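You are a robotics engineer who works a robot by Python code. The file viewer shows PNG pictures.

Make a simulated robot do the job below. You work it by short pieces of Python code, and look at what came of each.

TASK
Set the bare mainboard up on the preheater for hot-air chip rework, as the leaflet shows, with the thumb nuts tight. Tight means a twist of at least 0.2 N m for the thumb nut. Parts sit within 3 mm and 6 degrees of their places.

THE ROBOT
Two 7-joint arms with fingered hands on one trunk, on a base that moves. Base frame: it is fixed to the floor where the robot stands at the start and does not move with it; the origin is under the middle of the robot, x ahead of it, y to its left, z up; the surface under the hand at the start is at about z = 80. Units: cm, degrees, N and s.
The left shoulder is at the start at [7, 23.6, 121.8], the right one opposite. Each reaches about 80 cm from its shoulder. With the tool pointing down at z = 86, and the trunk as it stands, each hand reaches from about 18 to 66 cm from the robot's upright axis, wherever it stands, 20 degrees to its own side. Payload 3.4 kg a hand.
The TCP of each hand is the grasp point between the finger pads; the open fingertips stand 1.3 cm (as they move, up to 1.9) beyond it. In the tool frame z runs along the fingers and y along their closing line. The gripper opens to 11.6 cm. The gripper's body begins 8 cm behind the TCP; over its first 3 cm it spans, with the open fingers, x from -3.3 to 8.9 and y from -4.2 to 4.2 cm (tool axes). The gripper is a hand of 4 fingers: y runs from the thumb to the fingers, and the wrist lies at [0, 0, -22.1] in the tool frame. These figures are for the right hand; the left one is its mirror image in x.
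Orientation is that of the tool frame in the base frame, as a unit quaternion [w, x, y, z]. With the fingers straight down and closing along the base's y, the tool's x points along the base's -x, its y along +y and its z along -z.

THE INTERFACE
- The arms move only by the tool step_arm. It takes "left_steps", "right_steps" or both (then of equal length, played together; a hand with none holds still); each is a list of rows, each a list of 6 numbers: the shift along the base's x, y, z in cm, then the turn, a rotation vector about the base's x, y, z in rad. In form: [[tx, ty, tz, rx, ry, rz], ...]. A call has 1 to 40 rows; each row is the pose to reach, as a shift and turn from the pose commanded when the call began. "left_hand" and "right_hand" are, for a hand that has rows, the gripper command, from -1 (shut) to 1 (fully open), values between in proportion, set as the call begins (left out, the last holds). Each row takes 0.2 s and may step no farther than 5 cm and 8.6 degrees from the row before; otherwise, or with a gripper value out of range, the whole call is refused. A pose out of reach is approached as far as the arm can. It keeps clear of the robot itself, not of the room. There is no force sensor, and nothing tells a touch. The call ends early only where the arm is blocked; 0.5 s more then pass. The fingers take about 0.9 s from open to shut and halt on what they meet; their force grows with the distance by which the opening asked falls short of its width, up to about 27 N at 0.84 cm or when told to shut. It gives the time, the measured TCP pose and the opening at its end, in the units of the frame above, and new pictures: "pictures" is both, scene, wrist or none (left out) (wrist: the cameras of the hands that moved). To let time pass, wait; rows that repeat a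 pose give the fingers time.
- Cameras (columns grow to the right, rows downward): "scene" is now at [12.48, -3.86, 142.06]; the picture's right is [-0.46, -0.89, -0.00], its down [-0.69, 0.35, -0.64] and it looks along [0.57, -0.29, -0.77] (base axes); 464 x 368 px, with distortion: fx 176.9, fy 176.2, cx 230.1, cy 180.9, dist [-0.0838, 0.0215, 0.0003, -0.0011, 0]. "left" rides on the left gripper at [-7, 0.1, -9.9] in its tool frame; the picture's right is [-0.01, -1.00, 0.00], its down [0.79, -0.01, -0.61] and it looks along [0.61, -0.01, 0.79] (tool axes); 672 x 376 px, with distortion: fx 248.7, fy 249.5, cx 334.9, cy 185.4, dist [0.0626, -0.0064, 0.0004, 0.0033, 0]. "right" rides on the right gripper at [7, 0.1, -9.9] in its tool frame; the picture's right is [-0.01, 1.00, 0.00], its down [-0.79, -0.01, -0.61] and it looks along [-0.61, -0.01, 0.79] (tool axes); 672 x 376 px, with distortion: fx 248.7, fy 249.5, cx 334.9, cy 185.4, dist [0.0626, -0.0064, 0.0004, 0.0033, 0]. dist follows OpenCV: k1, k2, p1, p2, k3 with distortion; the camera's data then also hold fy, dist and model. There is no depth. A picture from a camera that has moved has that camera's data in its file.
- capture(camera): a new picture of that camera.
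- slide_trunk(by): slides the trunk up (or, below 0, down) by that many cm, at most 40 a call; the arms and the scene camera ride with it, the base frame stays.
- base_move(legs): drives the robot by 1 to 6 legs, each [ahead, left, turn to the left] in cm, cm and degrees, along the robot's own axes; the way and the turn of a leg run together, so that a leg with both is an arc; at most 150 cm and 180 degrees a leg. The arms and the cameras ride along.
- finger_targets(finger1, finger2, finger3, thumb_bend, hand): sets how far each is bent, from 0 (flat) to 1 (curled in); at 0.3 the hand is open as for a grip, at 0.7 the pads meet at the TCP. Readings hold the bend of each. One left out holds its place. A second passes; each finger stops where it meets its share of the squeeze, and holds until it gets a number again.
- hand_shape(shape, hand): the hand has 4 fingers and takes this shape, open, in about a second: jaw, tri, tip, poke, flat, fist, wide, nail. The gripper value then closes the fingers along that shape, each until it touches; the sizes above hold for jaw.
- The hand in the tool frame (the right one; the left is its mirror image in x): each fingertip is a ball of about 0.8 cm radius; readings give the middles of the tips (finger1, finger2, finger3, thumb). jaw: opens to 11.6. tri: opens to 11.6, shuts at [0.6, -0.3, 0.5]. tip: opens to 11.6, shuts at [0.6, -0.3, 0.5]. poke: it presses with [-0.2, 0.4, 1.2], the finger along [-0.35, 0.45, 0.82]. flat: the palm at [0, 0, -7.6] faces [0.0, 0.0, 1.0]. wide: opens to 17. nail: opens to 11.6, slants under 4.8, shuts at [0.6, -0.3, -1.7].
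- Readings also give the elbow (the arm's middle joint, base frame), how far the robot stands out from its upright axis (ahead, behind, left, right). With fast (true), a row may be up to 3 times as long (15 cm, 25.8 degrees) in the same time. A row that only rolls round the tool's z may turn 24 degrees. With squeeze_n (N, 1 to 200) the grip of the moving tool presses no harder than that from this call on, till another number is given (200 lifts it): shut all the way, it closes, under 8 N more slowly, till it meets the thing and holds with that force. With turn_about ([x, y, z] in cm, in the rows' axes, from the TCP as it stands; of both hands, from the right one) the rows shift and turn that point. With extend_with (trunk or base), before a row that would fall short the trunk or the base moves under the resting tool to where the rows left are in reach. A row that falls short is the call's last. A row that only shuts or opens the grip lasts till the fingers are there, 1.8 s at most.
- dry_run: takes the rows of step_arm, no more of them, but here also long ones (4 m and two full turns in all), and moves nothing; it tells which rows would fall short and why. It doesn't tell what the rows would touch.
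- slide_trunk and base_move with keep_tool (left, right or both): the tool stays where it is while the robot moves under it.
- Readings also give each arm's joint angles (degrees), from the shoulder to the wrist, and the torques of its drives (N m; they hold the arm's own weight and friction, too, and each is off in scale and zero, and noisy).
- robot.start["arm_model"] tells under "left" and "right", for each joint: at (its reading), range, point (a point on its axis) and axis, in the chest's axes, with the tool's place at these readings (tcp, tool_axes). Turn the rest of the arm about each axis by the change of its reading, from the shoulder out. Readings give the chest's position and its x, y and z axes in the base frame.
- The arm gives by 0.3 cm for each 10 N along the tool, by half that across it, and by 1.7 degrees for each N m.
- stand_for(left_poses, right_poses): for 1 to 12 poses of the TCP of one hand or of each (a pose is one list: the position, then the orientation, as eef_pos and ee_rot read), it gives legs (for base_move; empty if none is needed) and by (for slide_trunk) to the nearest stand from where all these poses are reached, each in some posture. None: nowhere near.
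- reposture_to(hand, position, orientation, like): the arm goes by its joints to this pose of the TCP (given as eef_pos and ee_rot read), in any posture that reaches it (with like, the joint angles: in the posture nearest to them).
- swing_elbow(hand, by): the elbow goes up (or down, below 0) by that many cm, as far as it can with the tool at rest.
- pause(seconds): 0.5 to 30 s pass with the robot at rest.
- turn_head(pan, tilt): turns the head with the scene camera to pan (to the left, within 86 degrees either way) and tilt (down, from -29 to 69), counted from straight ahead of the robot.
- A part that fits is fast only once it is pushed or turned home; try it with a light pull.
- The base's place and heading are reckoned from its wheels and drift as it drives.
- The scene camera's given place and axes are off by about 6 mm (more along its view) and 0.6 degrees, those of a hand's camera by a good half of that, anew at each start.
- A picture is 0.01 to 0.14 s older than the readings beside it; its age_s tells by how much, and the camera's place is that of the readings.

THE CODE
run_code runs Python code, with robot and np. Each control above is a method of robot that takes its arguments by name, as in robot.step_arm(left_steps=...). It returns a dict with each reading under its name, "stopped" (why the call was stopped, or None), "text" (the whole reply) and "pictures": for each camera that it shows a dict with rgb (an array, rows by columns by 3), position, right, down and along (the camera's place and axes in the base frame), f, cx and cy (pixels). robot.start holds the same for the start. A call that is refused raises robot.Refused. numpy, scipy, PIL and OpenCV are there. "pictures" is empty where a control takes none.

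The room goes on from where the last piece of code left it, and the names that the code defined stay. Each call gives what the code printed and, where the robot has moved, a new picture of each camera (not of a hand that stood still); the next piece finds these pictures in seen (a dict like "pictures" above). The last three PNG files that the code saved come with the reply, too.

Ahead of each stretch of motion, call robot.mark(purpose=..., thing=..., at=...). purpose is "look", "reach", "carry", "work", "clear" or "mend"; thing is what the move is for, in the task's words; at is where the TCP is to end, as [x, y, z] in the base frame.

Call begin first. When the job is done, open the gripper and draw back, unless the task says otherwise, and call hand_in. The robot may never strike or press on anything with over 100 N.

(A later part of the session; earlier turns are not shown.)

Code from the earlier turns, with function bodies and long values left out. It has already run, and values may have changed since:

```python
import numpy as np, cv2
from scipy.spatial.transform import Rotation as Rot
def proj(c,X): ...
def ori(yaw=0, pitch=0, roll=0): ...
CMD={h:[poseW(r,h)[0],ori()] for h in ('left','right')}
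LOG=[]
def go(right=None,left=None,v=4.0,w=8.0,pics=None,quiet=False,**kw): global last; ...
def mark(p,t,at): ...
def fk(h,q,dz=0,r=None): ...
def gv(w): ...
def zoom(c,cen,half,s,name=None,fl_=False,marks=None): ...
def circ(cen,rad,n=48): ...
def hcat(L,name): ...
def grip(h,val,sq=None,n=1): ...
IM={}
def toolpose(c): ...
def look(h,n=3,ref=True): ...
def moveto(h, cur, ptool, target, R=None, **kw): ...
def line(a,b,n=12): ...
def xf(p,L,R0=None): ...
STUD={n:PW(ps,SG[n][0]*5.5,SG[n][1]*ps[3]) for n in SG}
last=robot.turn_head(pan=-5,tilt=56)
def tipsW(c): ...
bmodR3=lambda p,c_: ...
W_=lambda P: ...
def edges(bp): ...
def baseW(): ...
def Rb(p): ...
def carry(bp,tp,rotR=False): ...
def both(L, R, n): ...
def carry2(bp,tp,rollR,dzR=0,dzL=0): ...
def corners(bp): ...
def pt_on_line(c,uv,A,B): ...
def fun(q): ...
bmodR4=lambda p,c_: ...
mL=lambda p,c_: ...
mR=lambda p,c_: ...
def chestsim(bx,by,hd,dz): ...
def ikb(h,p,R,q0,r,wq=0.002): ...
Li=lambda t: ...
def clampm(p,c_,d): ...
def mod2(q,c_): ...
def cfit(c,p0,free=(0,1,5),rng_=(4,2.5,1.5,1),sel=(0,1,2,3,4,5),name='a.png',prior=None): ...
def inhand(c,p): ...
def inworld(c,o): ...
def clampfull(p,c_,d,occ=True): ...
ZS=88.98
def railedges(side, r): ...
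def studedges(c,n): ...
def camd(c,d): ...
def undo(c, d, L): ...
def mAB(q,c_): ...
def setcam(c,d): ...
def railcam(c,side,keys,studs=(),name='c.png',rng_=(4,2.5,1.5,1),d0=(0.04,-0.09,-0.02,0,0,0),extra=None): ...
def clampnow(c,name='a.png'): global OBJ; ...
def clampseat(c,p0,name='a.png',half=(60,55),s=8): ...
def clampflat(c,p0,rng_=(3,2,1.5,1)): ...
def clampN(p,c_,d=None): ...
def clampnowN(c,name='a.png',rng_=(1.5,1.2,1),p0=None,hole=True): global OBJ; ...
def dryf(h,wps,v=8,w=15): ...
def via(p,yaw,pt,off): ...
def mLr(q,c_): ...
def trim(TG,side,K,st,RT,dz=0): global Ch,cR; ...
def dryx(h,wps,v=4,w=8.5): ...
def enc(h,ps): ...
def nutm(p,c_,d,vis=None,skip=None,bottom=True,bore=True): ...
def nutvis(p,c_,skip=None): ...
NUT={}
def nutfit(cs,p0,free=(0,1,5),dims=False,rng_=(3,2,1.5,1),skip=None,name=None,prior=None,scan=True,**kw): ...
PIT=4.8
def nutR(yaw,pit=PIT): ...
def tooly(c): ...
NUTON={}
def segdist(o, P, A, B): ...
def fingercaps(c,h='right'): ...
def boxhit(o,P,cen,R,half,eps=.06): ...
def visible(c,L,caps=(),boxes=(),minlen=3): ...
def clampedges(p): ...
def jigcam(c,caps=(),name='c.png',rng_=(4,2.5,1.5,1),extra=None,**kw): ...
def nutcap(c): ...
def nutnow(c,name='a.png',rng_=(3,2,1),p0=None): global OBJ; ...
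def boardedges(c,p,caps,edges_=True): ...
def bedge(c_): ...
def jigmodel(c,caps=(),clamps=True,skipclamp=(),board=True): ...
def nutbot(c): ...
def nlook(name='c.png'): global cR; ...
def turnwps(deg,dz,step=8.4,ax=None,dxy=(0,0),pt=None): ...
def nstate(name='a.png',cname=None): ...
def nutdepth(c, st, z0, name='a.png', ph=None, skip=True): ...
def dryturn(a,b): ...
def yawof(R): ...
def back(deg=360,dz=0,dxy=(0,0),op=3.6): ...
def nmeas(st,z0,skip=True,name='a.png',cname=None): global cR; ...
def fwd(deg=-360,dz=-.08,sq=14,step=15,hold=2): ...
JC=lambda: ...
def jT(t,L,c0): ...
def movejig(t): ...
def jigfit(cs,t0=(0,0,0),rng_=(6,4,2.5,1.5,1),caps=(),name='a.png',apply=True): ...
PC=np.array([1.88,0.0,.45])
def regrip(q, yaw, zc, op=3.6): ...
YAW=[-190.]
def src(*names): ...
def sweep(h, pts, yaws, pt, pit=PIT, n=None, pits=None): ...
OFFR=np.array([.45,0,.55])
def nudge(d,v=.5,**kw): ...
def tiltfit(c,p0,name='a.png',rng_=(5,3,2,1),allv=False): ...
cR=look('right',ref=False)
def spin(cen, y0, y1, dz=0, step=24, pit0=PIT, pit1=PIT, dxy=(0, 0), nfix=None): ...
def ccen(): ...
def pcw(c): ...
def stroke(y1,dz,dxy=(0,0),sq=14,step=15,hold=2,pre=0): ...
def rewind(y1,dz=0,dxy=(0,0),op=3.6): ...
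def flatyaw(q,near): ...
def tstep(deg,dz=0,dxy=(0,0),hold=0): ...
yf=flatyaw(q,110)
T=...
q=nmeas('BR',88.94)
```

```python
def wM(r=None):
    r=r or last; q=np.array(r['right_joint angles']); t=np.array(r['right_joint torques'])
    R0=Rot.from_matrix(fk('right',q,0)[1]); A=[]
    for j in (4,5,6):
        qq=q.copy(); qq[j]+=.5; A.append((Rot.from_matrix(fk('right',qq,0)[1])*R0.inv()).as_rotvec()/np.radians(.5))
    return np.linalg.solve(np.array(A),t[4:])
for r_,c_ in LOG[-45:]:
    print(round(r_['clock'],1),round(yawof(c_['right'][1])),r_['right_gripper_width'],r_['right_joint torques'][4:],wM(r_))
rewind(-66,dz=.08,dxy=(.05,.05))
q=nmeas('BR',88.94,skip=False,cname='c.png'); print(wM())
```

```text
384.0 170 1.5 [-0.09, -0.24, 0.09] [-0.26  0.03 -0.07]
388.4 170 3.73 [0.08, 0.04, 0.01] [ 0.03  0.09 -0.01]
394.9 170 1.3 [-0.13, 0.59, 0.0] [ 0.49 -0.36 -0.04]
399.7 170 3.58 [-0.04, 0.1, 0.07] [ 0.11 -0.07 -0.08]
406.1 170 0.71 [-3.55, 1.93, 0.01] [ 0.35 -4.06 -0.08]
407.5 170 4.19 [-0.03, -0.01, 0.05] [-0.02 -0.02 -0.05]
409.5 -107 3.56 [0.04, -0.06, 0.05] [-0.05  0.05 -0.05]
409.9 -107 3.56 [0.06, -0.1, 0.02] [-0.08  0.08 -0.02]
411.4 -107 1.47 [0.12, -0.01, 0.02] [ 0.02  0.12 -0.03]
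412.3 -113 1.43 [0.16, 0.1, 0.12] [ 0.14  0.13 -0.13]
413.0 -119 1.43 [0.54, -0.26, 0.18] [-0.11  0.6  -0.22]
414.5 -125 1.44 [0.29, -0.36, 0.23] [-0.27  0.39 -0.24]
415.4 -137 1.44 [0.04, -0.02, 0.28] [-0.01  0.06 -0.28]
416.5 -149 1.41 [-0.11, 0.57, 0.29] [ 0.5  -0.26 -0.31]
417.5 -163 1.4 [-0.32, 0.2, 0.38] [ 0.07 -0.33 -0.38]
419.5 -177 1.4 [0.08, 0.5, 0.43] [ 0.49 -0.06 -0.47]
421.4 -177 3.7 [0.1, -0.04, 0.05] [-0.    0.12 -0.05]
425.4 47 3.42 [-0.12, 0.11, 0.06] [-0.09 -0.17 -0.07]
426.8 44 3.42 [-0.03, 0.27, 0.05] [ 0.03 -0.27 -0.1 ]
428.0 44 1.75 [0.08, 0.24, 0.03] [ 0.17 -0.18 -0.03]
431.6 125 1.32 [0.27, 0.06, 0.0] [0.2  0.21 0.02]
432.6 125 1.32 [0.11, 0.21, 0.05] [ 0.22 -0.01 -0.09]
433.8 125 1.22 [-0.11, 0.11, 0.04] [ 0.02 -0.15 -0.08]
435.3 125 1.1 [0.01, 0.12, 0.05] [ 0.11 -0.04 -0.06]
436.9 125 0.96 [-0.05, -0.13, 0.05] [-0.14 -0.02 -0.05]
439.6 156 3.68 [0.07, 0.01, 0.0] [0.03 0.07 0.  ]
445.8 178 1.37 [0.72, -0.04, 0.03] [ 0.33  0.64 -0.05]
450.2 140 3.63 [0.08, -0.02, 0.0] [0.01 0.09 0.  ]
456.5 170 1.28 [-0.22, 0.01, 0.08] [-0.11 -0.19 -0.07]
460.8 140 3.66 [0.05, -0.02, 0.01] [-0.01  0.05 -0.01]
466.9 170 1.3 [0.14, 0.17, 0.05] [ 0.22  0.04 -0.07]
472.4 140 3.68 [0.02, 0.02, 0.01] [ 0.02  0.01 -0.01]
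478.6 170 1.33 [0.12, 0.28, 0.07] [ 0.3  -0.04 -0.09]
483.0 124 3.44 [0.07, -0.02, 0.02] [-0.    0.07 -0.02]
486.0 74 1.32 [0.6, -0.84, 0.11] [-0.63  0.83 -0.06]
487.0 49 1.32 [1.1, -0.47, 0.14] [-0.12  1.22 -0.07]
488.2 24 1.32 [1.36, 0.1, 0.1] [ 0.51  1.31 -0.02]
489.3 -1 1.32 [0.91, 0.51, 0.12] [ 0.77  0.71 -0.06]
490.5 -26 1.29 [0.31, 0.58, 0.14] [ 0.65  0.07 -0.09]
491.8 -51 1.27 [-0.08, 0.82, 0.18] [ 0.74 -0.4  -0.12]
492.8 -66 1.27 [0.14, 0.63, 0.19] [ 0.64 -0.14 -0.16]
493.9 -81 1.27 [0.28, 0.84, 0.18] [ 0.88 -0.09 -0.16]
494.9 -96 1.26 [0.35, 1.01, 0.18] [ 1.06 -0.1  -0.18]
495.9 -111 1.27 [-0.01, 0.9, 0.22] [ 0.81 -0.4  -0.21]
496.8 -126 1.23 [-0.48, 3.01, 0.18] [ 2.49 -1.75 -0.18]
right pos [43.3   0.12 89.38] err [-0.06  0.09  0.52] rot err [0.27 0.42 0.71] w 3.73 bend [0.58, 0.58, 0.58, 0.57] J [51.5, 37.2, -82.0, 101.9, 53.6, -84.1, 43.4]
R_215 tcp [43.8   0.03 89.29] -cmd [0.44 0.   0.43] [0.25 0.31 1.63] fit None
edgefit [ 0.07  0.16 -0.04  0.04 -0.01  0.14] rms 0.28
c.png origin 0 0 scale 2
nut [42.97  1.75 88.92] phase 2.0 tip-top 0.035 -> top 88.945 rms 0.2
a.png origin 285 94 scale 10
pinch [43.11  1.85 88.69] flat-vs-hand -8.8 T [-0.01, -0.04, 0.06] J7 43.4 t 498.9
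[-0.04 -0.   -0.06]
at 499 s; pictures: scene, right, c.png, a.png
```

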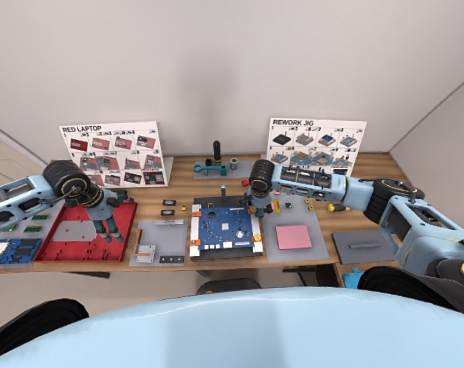

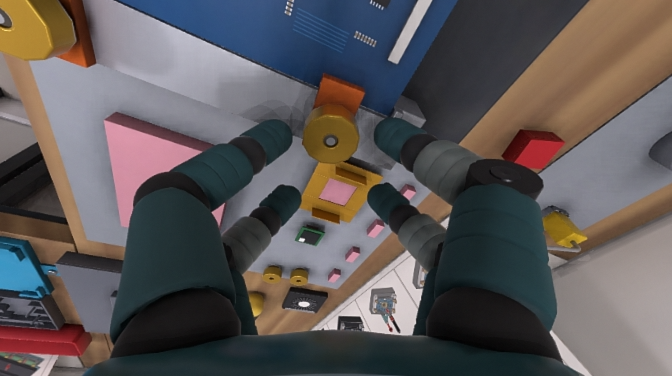

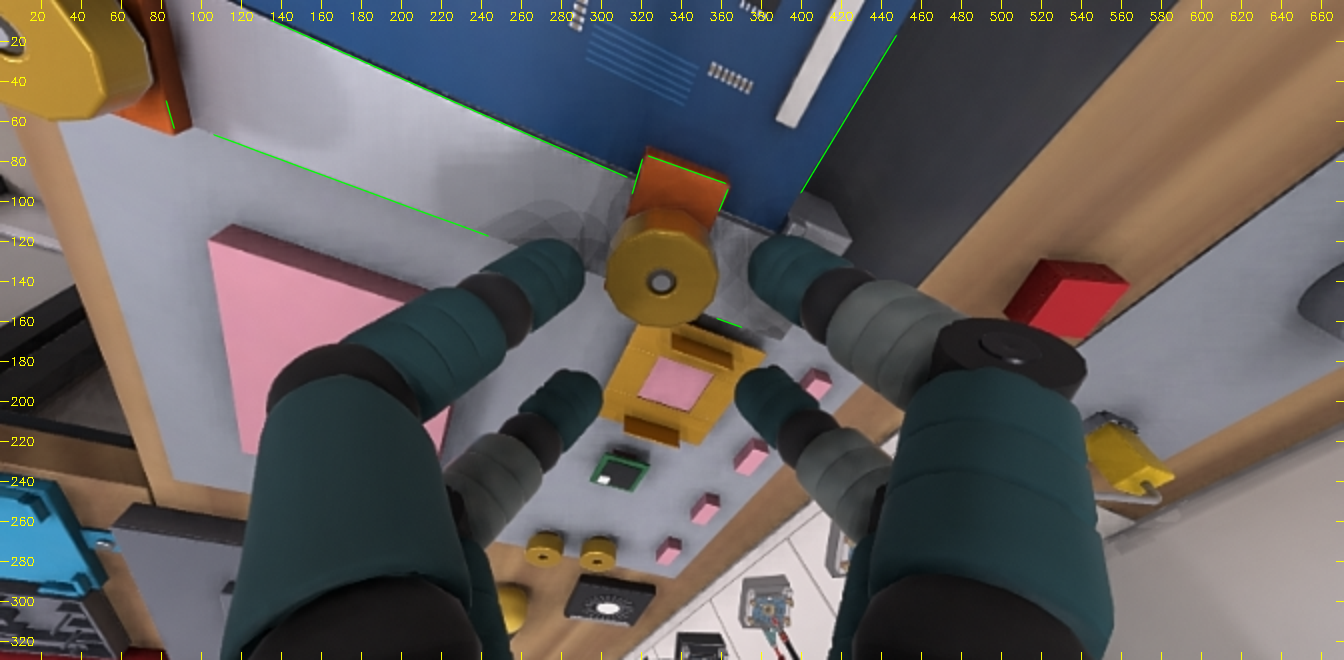

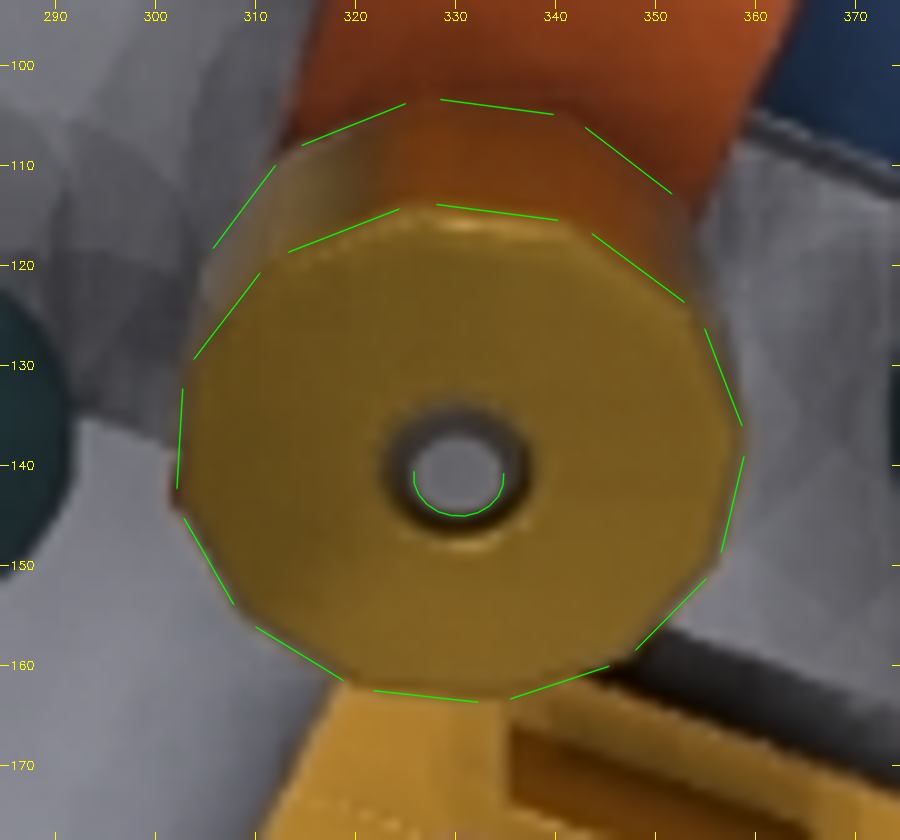

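```python
def tighten(goal=.43,n=5,deg=-13):
    for i in range(n):
        tstep(deg); M=wM(); print('   M',M); tp=np.array(last['right_fingertips'])
        if -M[2]>=goal or tp[0,1]-tp[3,1]<3.1 or np.linalg.norm(M[:2])>1.6: break
go(right=spin(ccen(),YAW[0],YAW[0]-8.8,dz=-.1,dxy=(-.14,-.1),step=5),w=99); YAW[0]-=8.8
q=nmeas('BR',88.94,skip=False,name=None)
T=tipsW(cR); off=(T[0]+T[3])/2-q[:3]; print(off)
if np.linalg.norm(off[:2])<.12:
    tstep(-8,hold=4); print(wM()); tighten()
    q=nmeas('BR',88.94)
```

```text
right pos [42.73 -0.07 89.34] err [-0.22  0.1   0.58] rot err [0.25 0.41 0.3 ] w 3.73 bend [0.58, 0.58, 0.58, 0.57] J [51.1, 37.5, -81.9, 101.9, 54.0, -84.5, 52.4]
R_216 tcp [43.46 -0.15 89.2 ] -cmd [0.51 0.02 0.44] [0.18 0.32 1.25] fit None
edgefit [-0.01  0.07  0.01  0.09 -0.05  0.15] rms 0.29
nut [42.95  1.76 88.97] phase 1.6 tip-top 0.044 -> top 88.936 rms 0.19
pinch [42.97  1.69 88.64] flat-vs-hand -0.1 T [-0.12, 0.06, 0.04] J7 52.4 t 499.8
[ 0.03 -0.06 -0.33]
yaw -83 T7 -0.08 tips [1.91 1.77 0.44] [ 1.98 -1.58  0.33] J7 59.7
[-0.1   0.38  0.05]
yaw -96 T7 0.13 tips [1.91 1.64 0.36] [ 1.98 -1.58  0.33] J7 71.8
   M [-0.08  0.48 -0.17]
yaw -109 T7 0.24 tips [1.91 1.64 0.36] [ 1.81 -1.63  0.28] J7 83.5
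   M [-0.26  0.54 -0.27]
yaw -122 T7 0.24 tips [1.91 1.64 0.36] [ 1.81 -1.63  0.28] J7 95.6
   M [-0.43  0.7  -0.27]
yaw -135 T7 0.26 tips [1.91 1.64 0.36] [ 1.81 -1.63  0.28] J7 108.2
   M [-0.04  0.63 -0.3 ]
yaw -148 T7 0.36 tips [1.91 1.64 0.36] [ 1.81 -1.63  0.28] J7 119.7
   M [-0.09  0.7  -0.39]
R_217 tcp [41.27  0.66 89.42] -cmd [0.35 0.04 0.66] [0.03 0.06 2.03] fit None
edgefit [ 0.08 -0.08 -0.13  0.12  0.01 -0.33] rms 0.42
nut [42.91  1.74 88.86] phase 16.9 tip-top 0.049 -> top 88.931 rms 0.27
a.png origin 288 90 scale 10
pinch [42.84  1.66 88.81] flat-vs-hand -2.0 T [0.6, -0.38, 0.36] J7 119.7 t 507.1
at 507 s; pictures: scene, right, a.png
```

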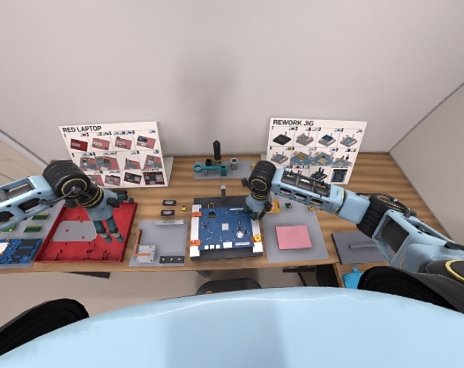

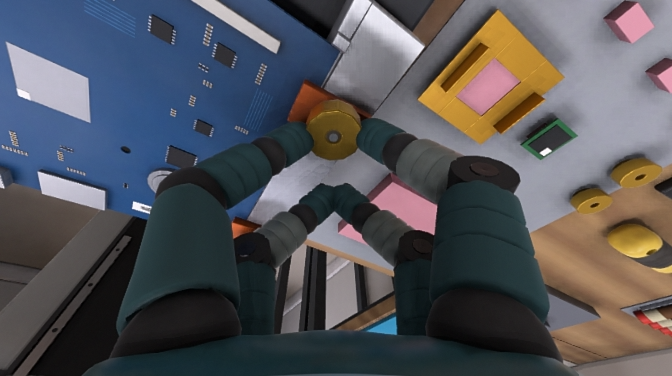

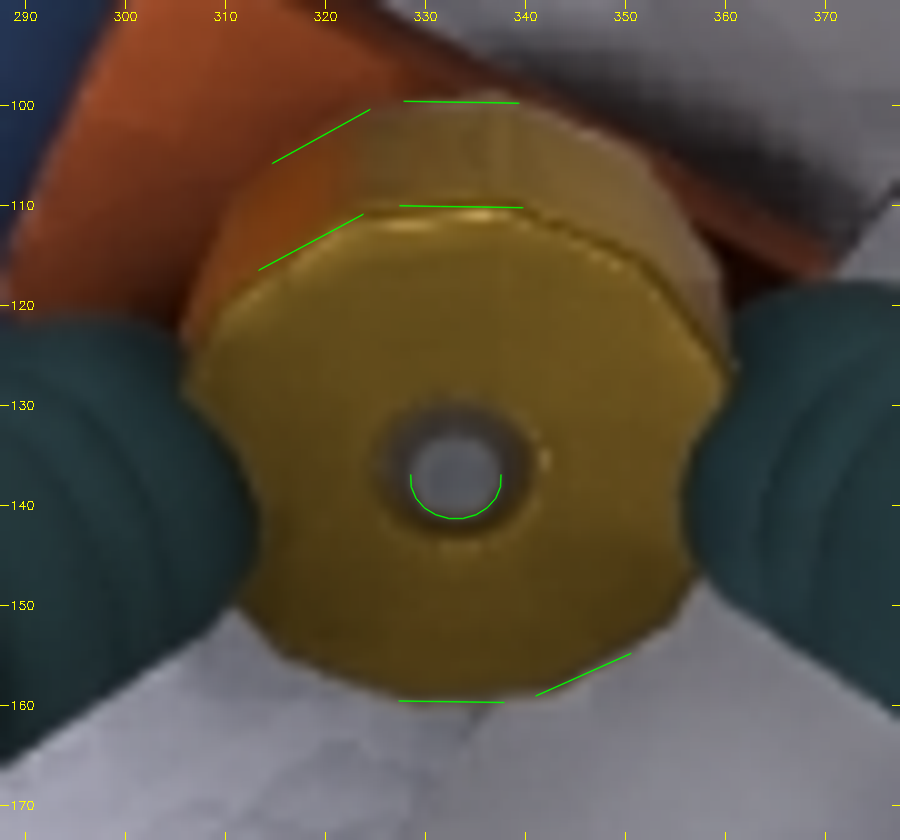

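```python
tstep(-12); print(wM())
q=nmeas('BR',88.94,name='a.png'); cL=look('left',ref=False); cL['tips']=last['left_fingertips']
qq=jigfit([cR,cL],apply=False,name='b.png'); print(qq[:3])
```

```text
yaw -160 T7 0.12 tips [1.97 1.51 0.37] [ 1.81 -1.63  0.28] J7 130.9
[ 1.17 -2.43 -0.14]
R_218 tcp [40.71  0.93 89.38] -cmd [-0.04 -0.04  0.62] [0.07 0.34 1.63] fit None
edgefit [ 0.09 -0.12 -0.08 -0.02 -0.05 -0.19] rms 0.43
nut [42.99  1.77 88.97] phase 23.7 tip-top 0.055 -> top 88.925 rms 0.22
a.png origin 287 82 scale 10
pinch [42.5   1.57 88.8 ] flat-vs-hand -12.9 T [-1.58, 2.19, 0.12] J7 130.9 t 508.2
L_219 tcp [35.83 45.8  99.67] -cmd [-0.57 -0.01 -0.33] [-0.24 -0.25  1.38] fit None
edgefit [ 0.01 -0.04 -0.    0.   -0.04 -0.   -0.02 -0.01 -0.03 -0.    0.04 -0.02  0.1   0.02  0.04] rms 0.33
[ 0.01 -0.04 -0.  ]
at 508 s; pictures: scene, right, a.png, b.png
```

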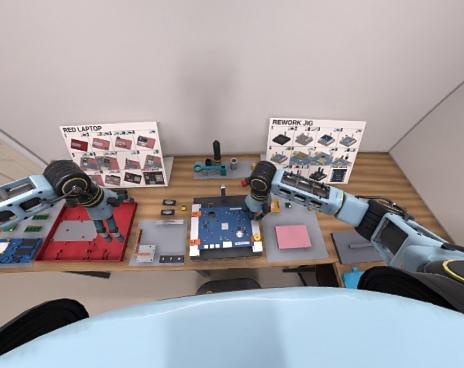

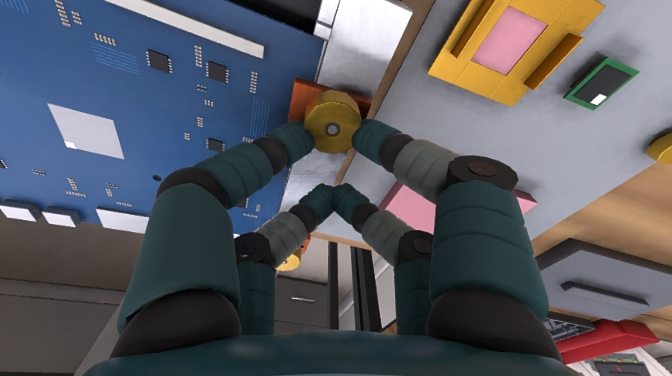

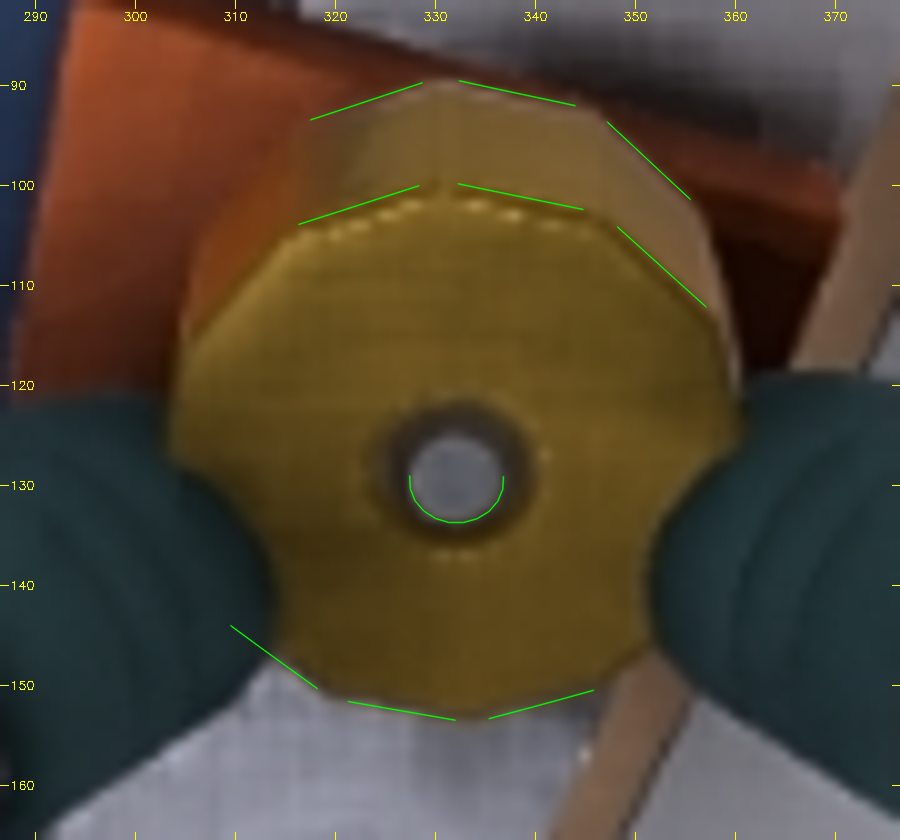

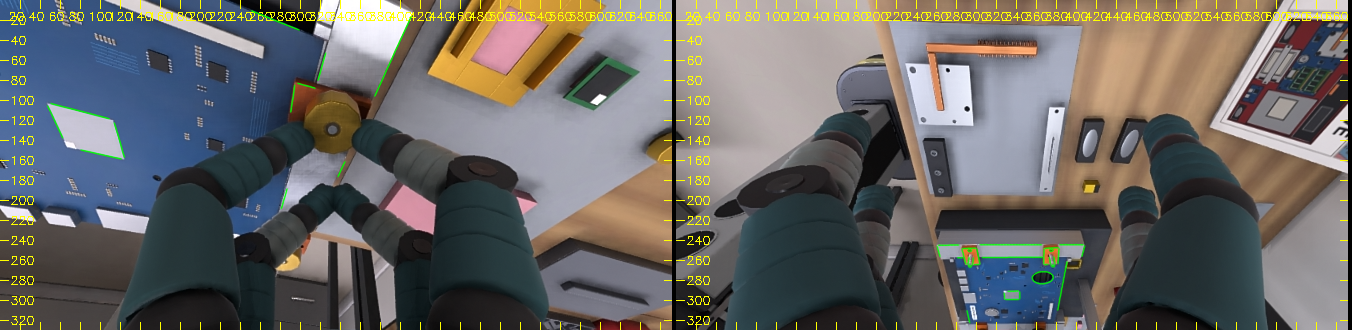

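```python
NUTON['BR']=88.93
c0=ccen(); N=NUT['n1']; H=np.array([N[0],N[1],83.9])-[.55,.1,.6]; y0=YAW[0]
mark('clear','thumb nut',c0+[0,0,3])
w0=[(*CMD['right'],99)]*2+sweep('right',[c0,c0+[0,0,2.8]],[y0,y0],PC,n=[2])
go(right=w0,right_hand=gv(3.6),squeeze_n=200)
w=sweep('right',[ccen(),[44.3,-10,91],[45.4,-23,86.5],H],[y0,-162,-164,-164],PC,n=[3,4,2])
t=robot.dry_run(right_steps=enc('right',[x[:2] for x in w])); print(t['text'][:300])
if 'every row' in t['text']:
    mark('reach','thumb nut',[N[0],N[1],81.3])
    go(right=w,w=99,right_hand=gv(3.5))
    cR=look('right'); cR['tips']=last['right_fingertips']
    p3,_=nutfit([cR],NUT['n1'],free=(0,1,5),name='a.png',scan=False,skip=tooly(cR)); print(tipsW(cR),yawof(toolpose(cR)[1]))
```

```text
right pos [40.52  1.13 92.22] err [-0.23  0.16  0.66] rot err [ 0.3  -0.12  0.61] w 3.61 bend [0.57, 0.58, 0.58, 0.57] J [40.5, 35.8, -65.6, 106.4, 54.0, -95.6, 133.0]
every row is in reach
right fingertips at the last pose, as now bent (base frame): [[61.5, -45.7, 83.8], [57.7, -46.2, 84.1], [57.0, -41.1, 84.1], [60.8, -40.6, 83.9]]
right pos [ 43.49 -25.82  84.61] err [-0.35 -0.01  0.7 ] rot err [ 0.26 -0.27  0.55] w 3.55 bend [0.58, 0.58, 0.58, 0.58] J [29.7, 62.9, -57.6, 87.3, 66.4, -70.4, 97.7]
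R_220 tcp [ 44.56 -25.68  84.72] -cmd [0.72 0.12 0.81] [ 0.19 -0.26  1.58] fit (1, 8.09, array([-0.01, -0.04, -0.02, -0.03,  0.  ,  0.01]))
nut [ 46.17 -25.03  81.63   0.     0.     1.28] [] rms 0.35
[[ 47.13 -27.59  84.07]
 [ 43.5  -28.76  84.33]
 [ 41.92 -23.78  84.36]
 [ 45.65 -22.74  84.14]] -162.4128372455878
at 513 s; pictures: scene, right, a.png
```

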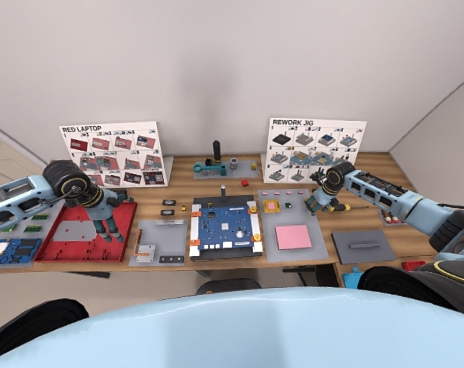

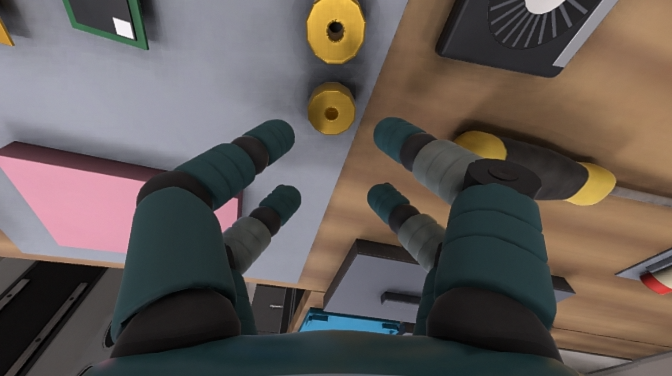

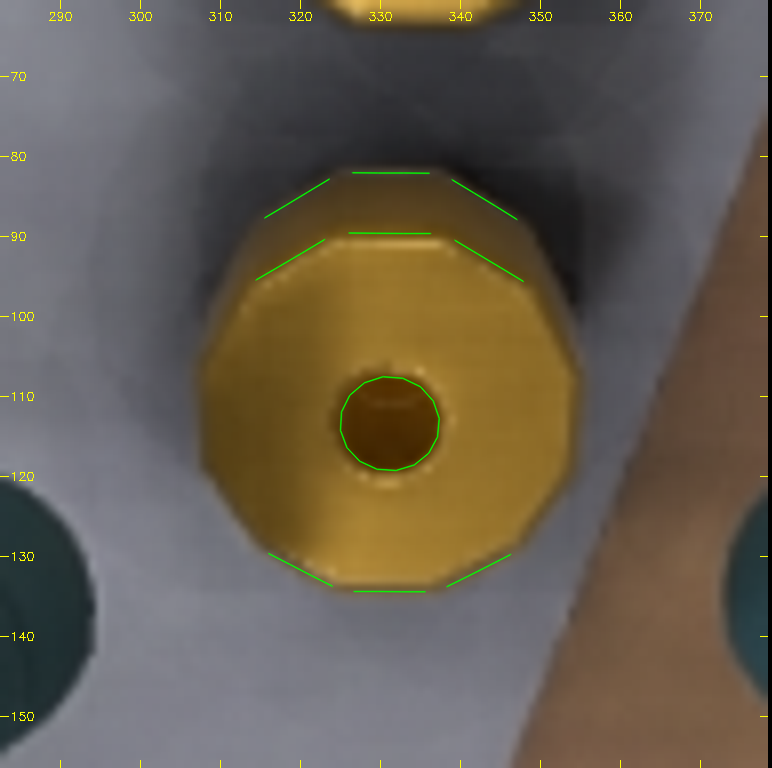

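```python
R=ori(-163.7,PIT); PG=np.array([1.83,0,.45])
tg=moveto('right',cR,PG,[p3[0],p3[1],81.27],R)
go(right=[(*tg,1.0)])
cR=look('right',ref=False); cR['tips']=last['right_fingertips']
q,_=nutfit([cR],p3,free=(0,1,2,5),name='a.png',scan=False,skip=tooly(cR)); T=tipsW(cR); print((T[0]+T[3])/2,inhand(cR,q)[0])
```

```text
right pos [ 43.53 -25.77  81.78] err [-0.2  -0.12  0.72] rot err [ 0.08 -0.15  0.46] w 3.55 bend [0.58, 0.58, 0.58, 0.58] J [28.8, 59.0, -58.4, 81.9, 64.5, -68.2, 97.7]
R_221 tcp [ 44.47 -25.7   81.8 ] -cmd [ 0.73 -0.05  0.74] [ 0.15 -0.12  1.53] fit None
nut [ 46.14 -25.19  81.52   0.     0.     0.4 ] [] rms 0.39
[ 46.31 -25.24  81.17] [ 1.76 -0.03  0.12]
at 514 s; pictures: scene, right, a.png
```

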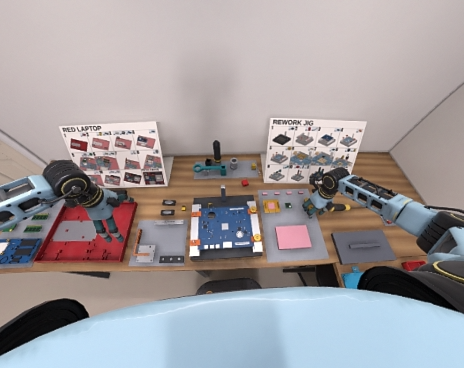

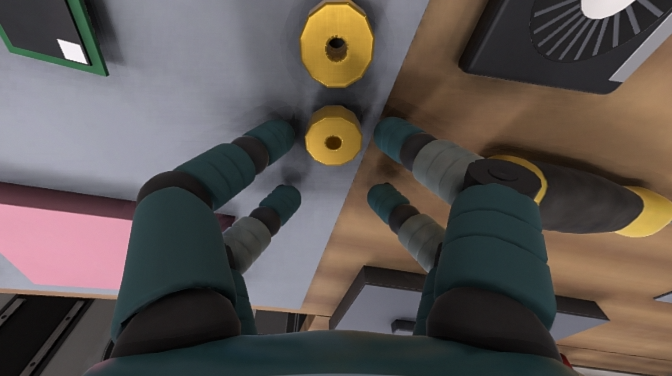

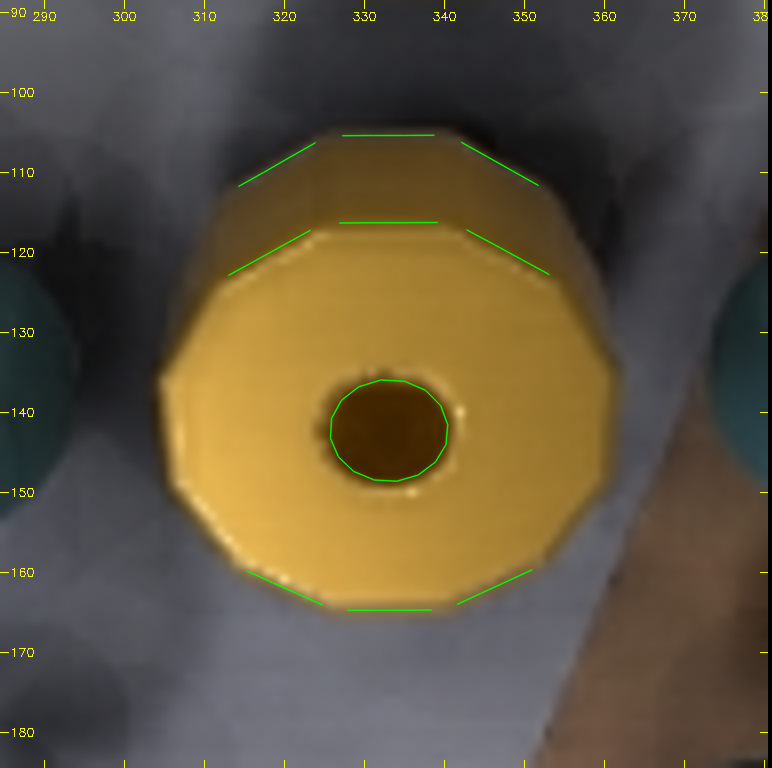

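```python
grip('right',-1,14,n=3)
cR=look('right',ref=False); cR['tips']=last['right_fingertips']
OBJ=inhand(cR,q); pn=nutnow(cR)
S=STUD['BL']; cen=ccen(); y0=yawof(CMD['right'][1]); print(y0)
for ya in (160,175,190):
    w=sweep('right',[cen,cen+[0,0,1],cen+[0,0,3.5],[40,-8,92.5],[38,13,92.7],np.r_[S+[-.5,-1],92.2]-OFFR,np.r_[S,90.9]-OFFR],[y0,y0,y0,-50,90,ya-4,ya],PC,n=[1,1,8,9,6,1])
    w2=spin(np.r_[S,88.7]-OFFR,ya,ya-330,step=24)
    t=robot.dry_run(right_steps=enc('right',[x[:2] for x in w+w2])); print(ya,len(w),t['text'][:200])
```

```text
right pos [ 43.42 -25.64  81.7 ] err [-0.32  0.02  0.64] rot err [-0.02 -0.29  0.35] w 1.42 bend [0.62, 0.71, 0.71, 0.62] J [28.8, 59.0, -58.4, 81.9, 64.5, -68.2, 97.8]
[[1.81, 1.97, 0.5], [-1.88, 0.52, 0.55], [-1.86, -0.62, 0.26], [1.91, -1.73, 0.4]]
R_222 tcp [ 44.62 -25.82  81.71] -cmd [ 0.88 -0.17  0.65] [-0.01 -0.33  1.39] fit None
edgefit [ 46.4  -25.37  81.61   0.22  -1.81   1.72] rms 0.26
in hand [ 1.84  0.06 -0.05] bottom [ 46.44 -25.36  80.16] tilt [-1.8  -0.25]
a.png origin 274 70 scale 8
-165.28847903667966
160 26 every row is in reach
right fingertips at the last pose, as now bent (base frame): [[65.2, 4.3, 88.6], [61.4, 5.7, 88.9], [61.3, 6.8, 89.0], [65.1, 8.0, 88.7]]
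175 26 right hand would fall short: row 25, 26, 27 (row 25: joint 7 at its end (1 is at the shoulder); short by 0.5 cm and 5.0 degrees; another posture of the arm reaches the last pose; with extend_with the 
190 26 right hand would fall short: row 25, 26, 27 (row 25: joint 7 at its end (1 is at the shoulder); short by 1.4 cm and 19.0 degrees; another posture of the arm reaches the last pose; with extend_with the
at 516 s; pictures: scene, right, a.png
```

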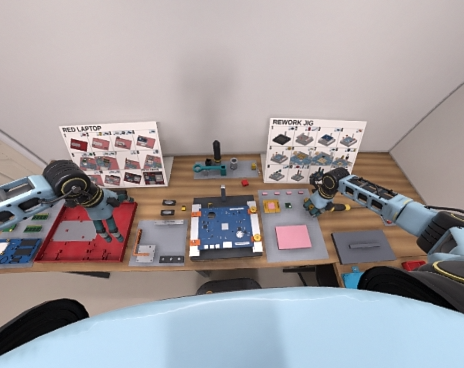

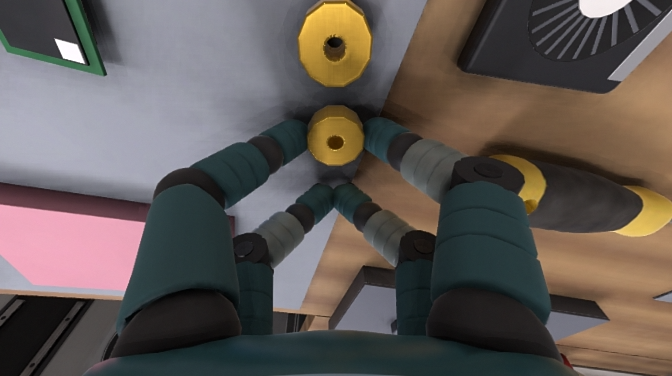

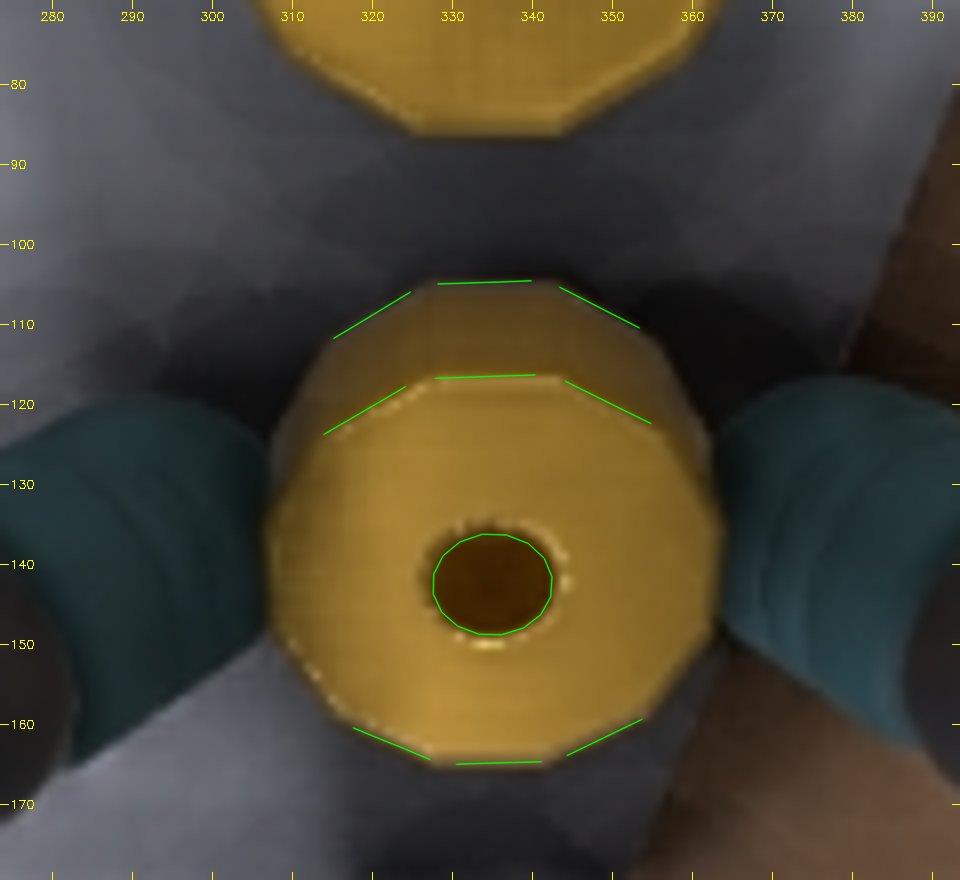

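```python
ya=155
mark('carry','thumb nut',np.r_[S,89])
w=sweep('right',[cen,cen+[0,0,1],cen+[0,0,3.5],[40,-8,92.5],[38,13,92.7],np.r_[S+[-.5,-1],92.2]-OFFR,np.r_[S,90.7]-OFFR],[y0,y0,y0,-55,80,ya-4,ya],PC,n=[1,1,8,9,6,2])
go(right=w,w=99,fast=True); YAW[0]=ya
print(last['right_fingertips'])
cR=look('right',ref=False); cR['tips']=last['right_fingertips']; nutnow(cR); b=nlook(); print(b[:2]-S)
```

```text
right pos [39.85 25.15 91.29] err [-0.22  0.25  0.53] rot err [-0.16 -0.22  0.46] w 1.4 bend [0.63, 0.71, 0.71, 0.63] J [65.4, -6.5, -95.8, 67.5, 72.7, -77.3, -166.5]
[[1.84, 1.89, 0.4], [-1.83, 0.45, 0.33], [-1.9, -0.65, 0.46], [1.91, -1.73, 0.4]]
R_223 tcp [40.07 25.   91.35] -cmd [-0.    0.09  0.59] [-0.14 -0.19  1.5 ] fit None
edgefit [41.76 24.24 91.24  0.62  0.44 -3.1 ] rms 0.33
in hand [ 1.85  0.02 -0.04] bottom [41.79 24.24 89.79] tilt [-1.34  0.35]
a.png origin 274 70 scale 8
R_224 tcp [40.07 25.   91.35] -cmd [-0.    0.09  0.59] [-0.14 -0.19  1.5 ] fit None
edgefit [-0.03  0.01  0.01  0.13 -0.16 -0.18] rms 0.43
c.png origin 0 0 scale 2
nut bottom [41.8  24.29 89.79] tilt [-1.49  0.22]
[-0.39  0.16]
at 522 s; pictures: scene, right, a.png, c.png
```

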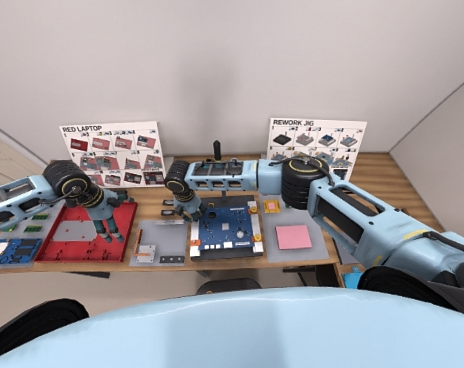

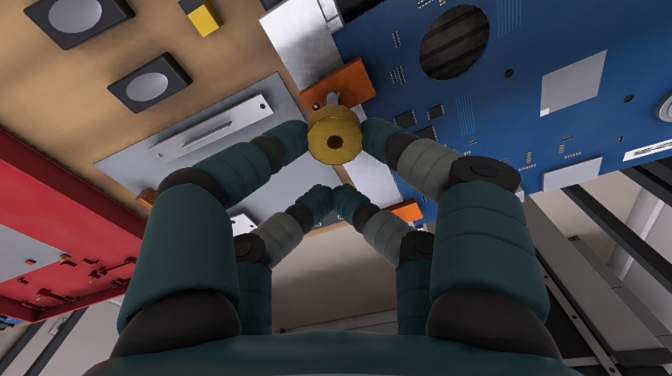

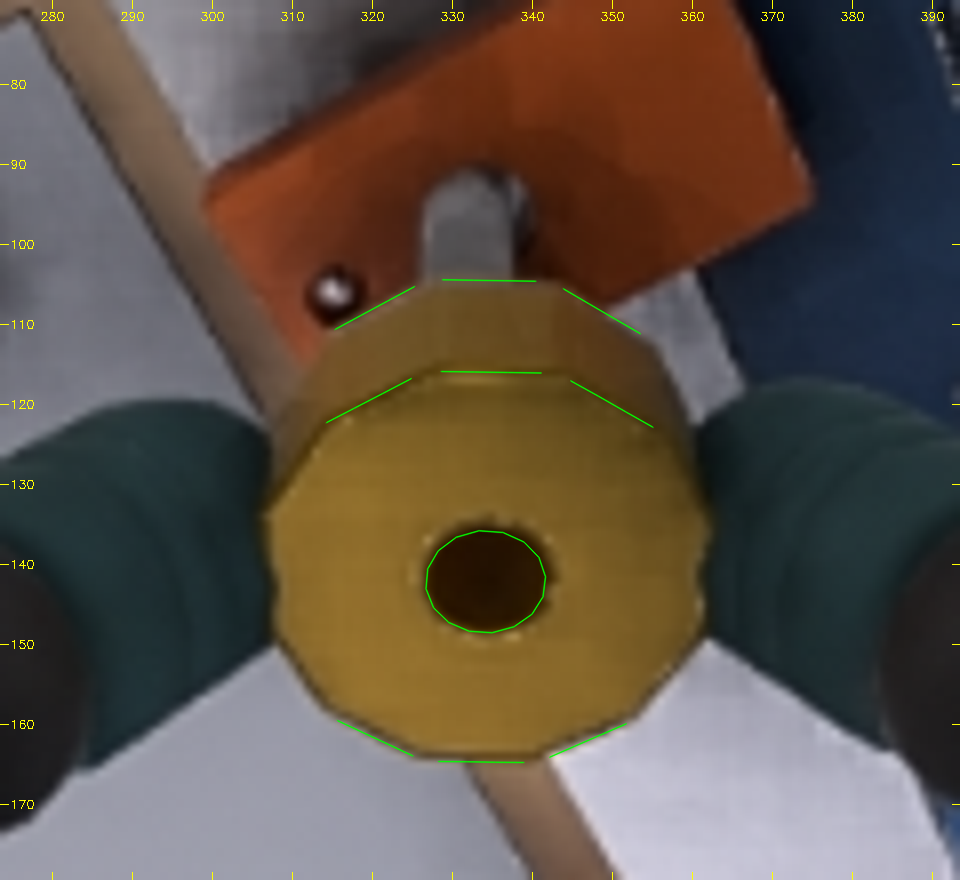

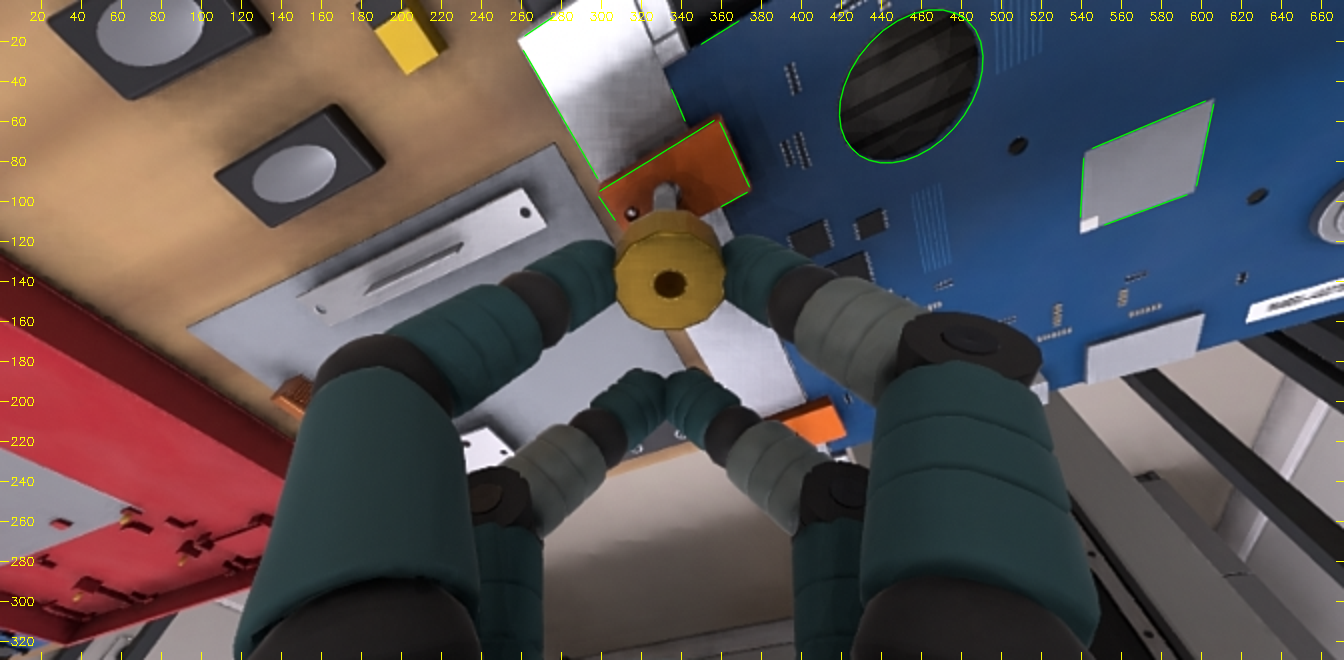

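```python
nudge([.39,-.16,-.65])
b=nlook(None); print(b[:2]-S)
cL=look('left',ref=False,n=8); cL['tips']=last['left_fingertips']; jigcam(cL,name=None)
pn=inworld(cR,OBJ)
a=zoom(cL,proj(cL,np.r_[S,89.3])[0],(26,26),14,None,marks=[(proj(cL,l),(0,255,0),'l') for l in xf(pn,[circ([0,0,0],1.28,13),circ([0,0,-1],1.28,13)])]+[(proj(cL,line(np.r_[S,87.4],np.r_[S,ZS],3)),(255,0,0),'l')])
a2=zoom(cL,proj(cL,np.r_[S,89.3])[0],(26,26),14,None)
hcat([a[::-1,::-1],a2[::-1,::-1]],'b.png')
zoom(cR,(334,120),(50,50),8,'a.png',marks=[(proj(cR,l),(0,255,0),'l') for l in [circ(np.r_[S,87.39],.27,16),circ(np.r_[S,ZS],.27,16)]]+[(proj(cR,circ(b,.32,16)),(255,0,0),'l')]);
```

```text
right pos [40.16 24.92 90.65] err [-0.3   0.17  0.54] rot err [-0.14 -0.1   0.46] w 1.41 bend [0.63, 0.72, 0.71, 0.63] J [64.8, -6.8, -96.0, 65.8, 72.5, -76.6, -167.5]
R_225 tcp [40.37 24.98 90.76] -cmd [-0.1   0.23  0.66] [-0.07 -0.17  1.43] fit None
edgefit [ 0.03 -0.06 -0.04  0.14 -0.2  -0.16] rms 0.4
nut bottom [42.16 24.2  89.15] tilt [-1.51  0.14]
[-0.03  0.07]
L_226 tcp [35.77 45.83 99.63] -cmd [-0.64  0.02 -0.37] [-0.39 -0.18  1.36] fit None
edgefit [ 0.1   0.19 -0.09  0.13  0.04  0.15] rms 0.34
a.png origin 284 70 scale 8
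at 523 s; pictures: scene, right, b.png, a.png
```

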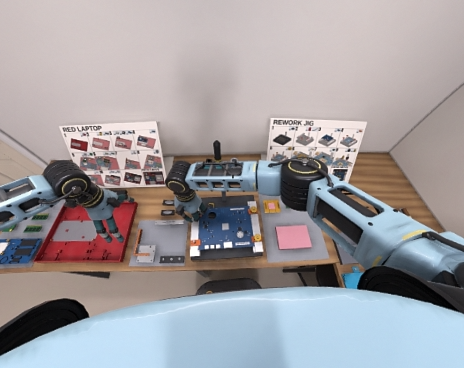

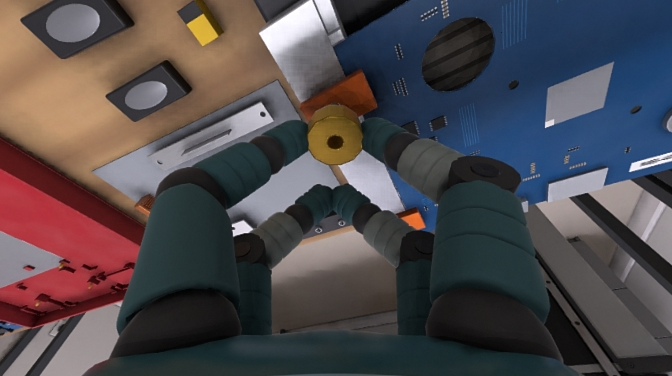

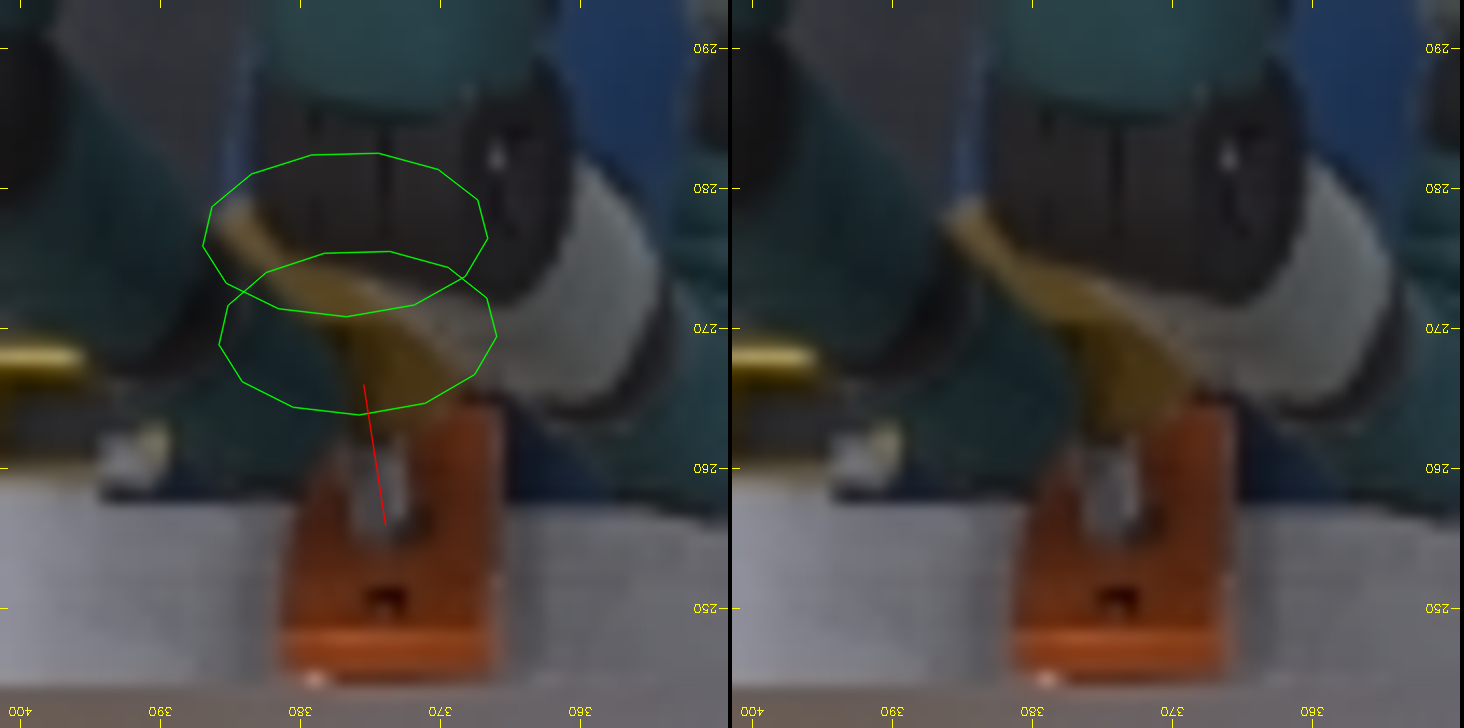

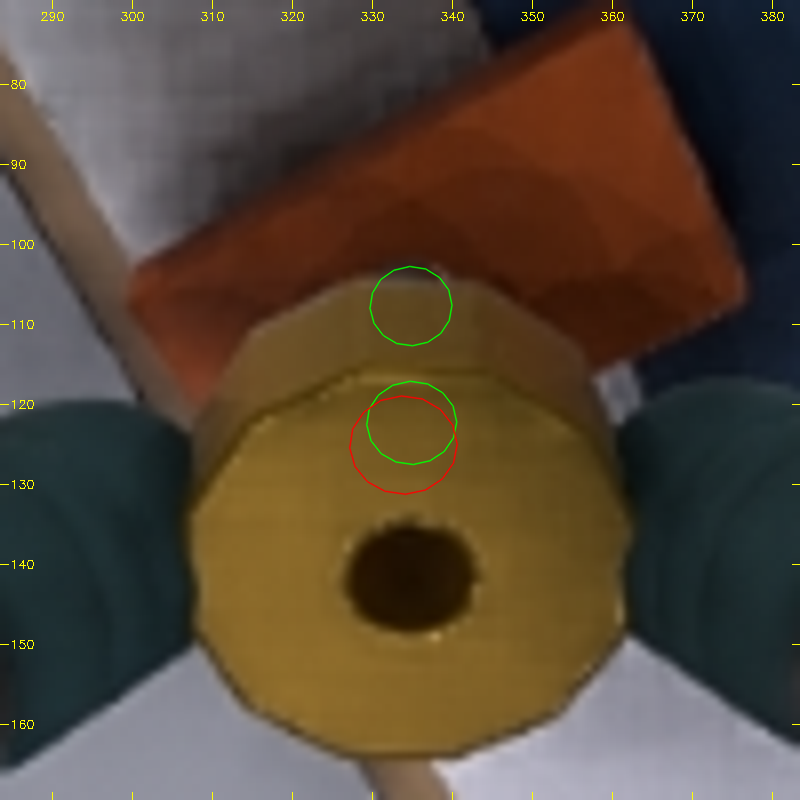

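```python
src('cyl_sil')
outs=[]
for nm,st in (('R_224','BL'),('R_199','BR')):
    c=IM[nm]; s_=STUD[st]
    outs.append(zoom(c,(333,98),(22,22),16,None,marks=[(proj(c,l),(0,255,0),'l') for l in [circ(np.r_[s_,87.39],.29,24),circ(np.r_[s_,88.3],.29,24)]]))
hcat(outs,'a.png')
```

```text
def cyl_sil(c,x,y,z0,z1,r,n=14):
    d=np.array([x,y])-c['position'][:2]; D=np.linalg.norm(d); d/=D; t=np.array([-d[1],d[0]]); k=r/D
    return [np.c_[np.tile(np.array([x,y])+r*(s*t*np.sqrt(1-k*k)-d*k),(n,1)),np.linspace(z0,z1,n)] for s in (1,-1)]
at 523 s; pictures: a.png
```

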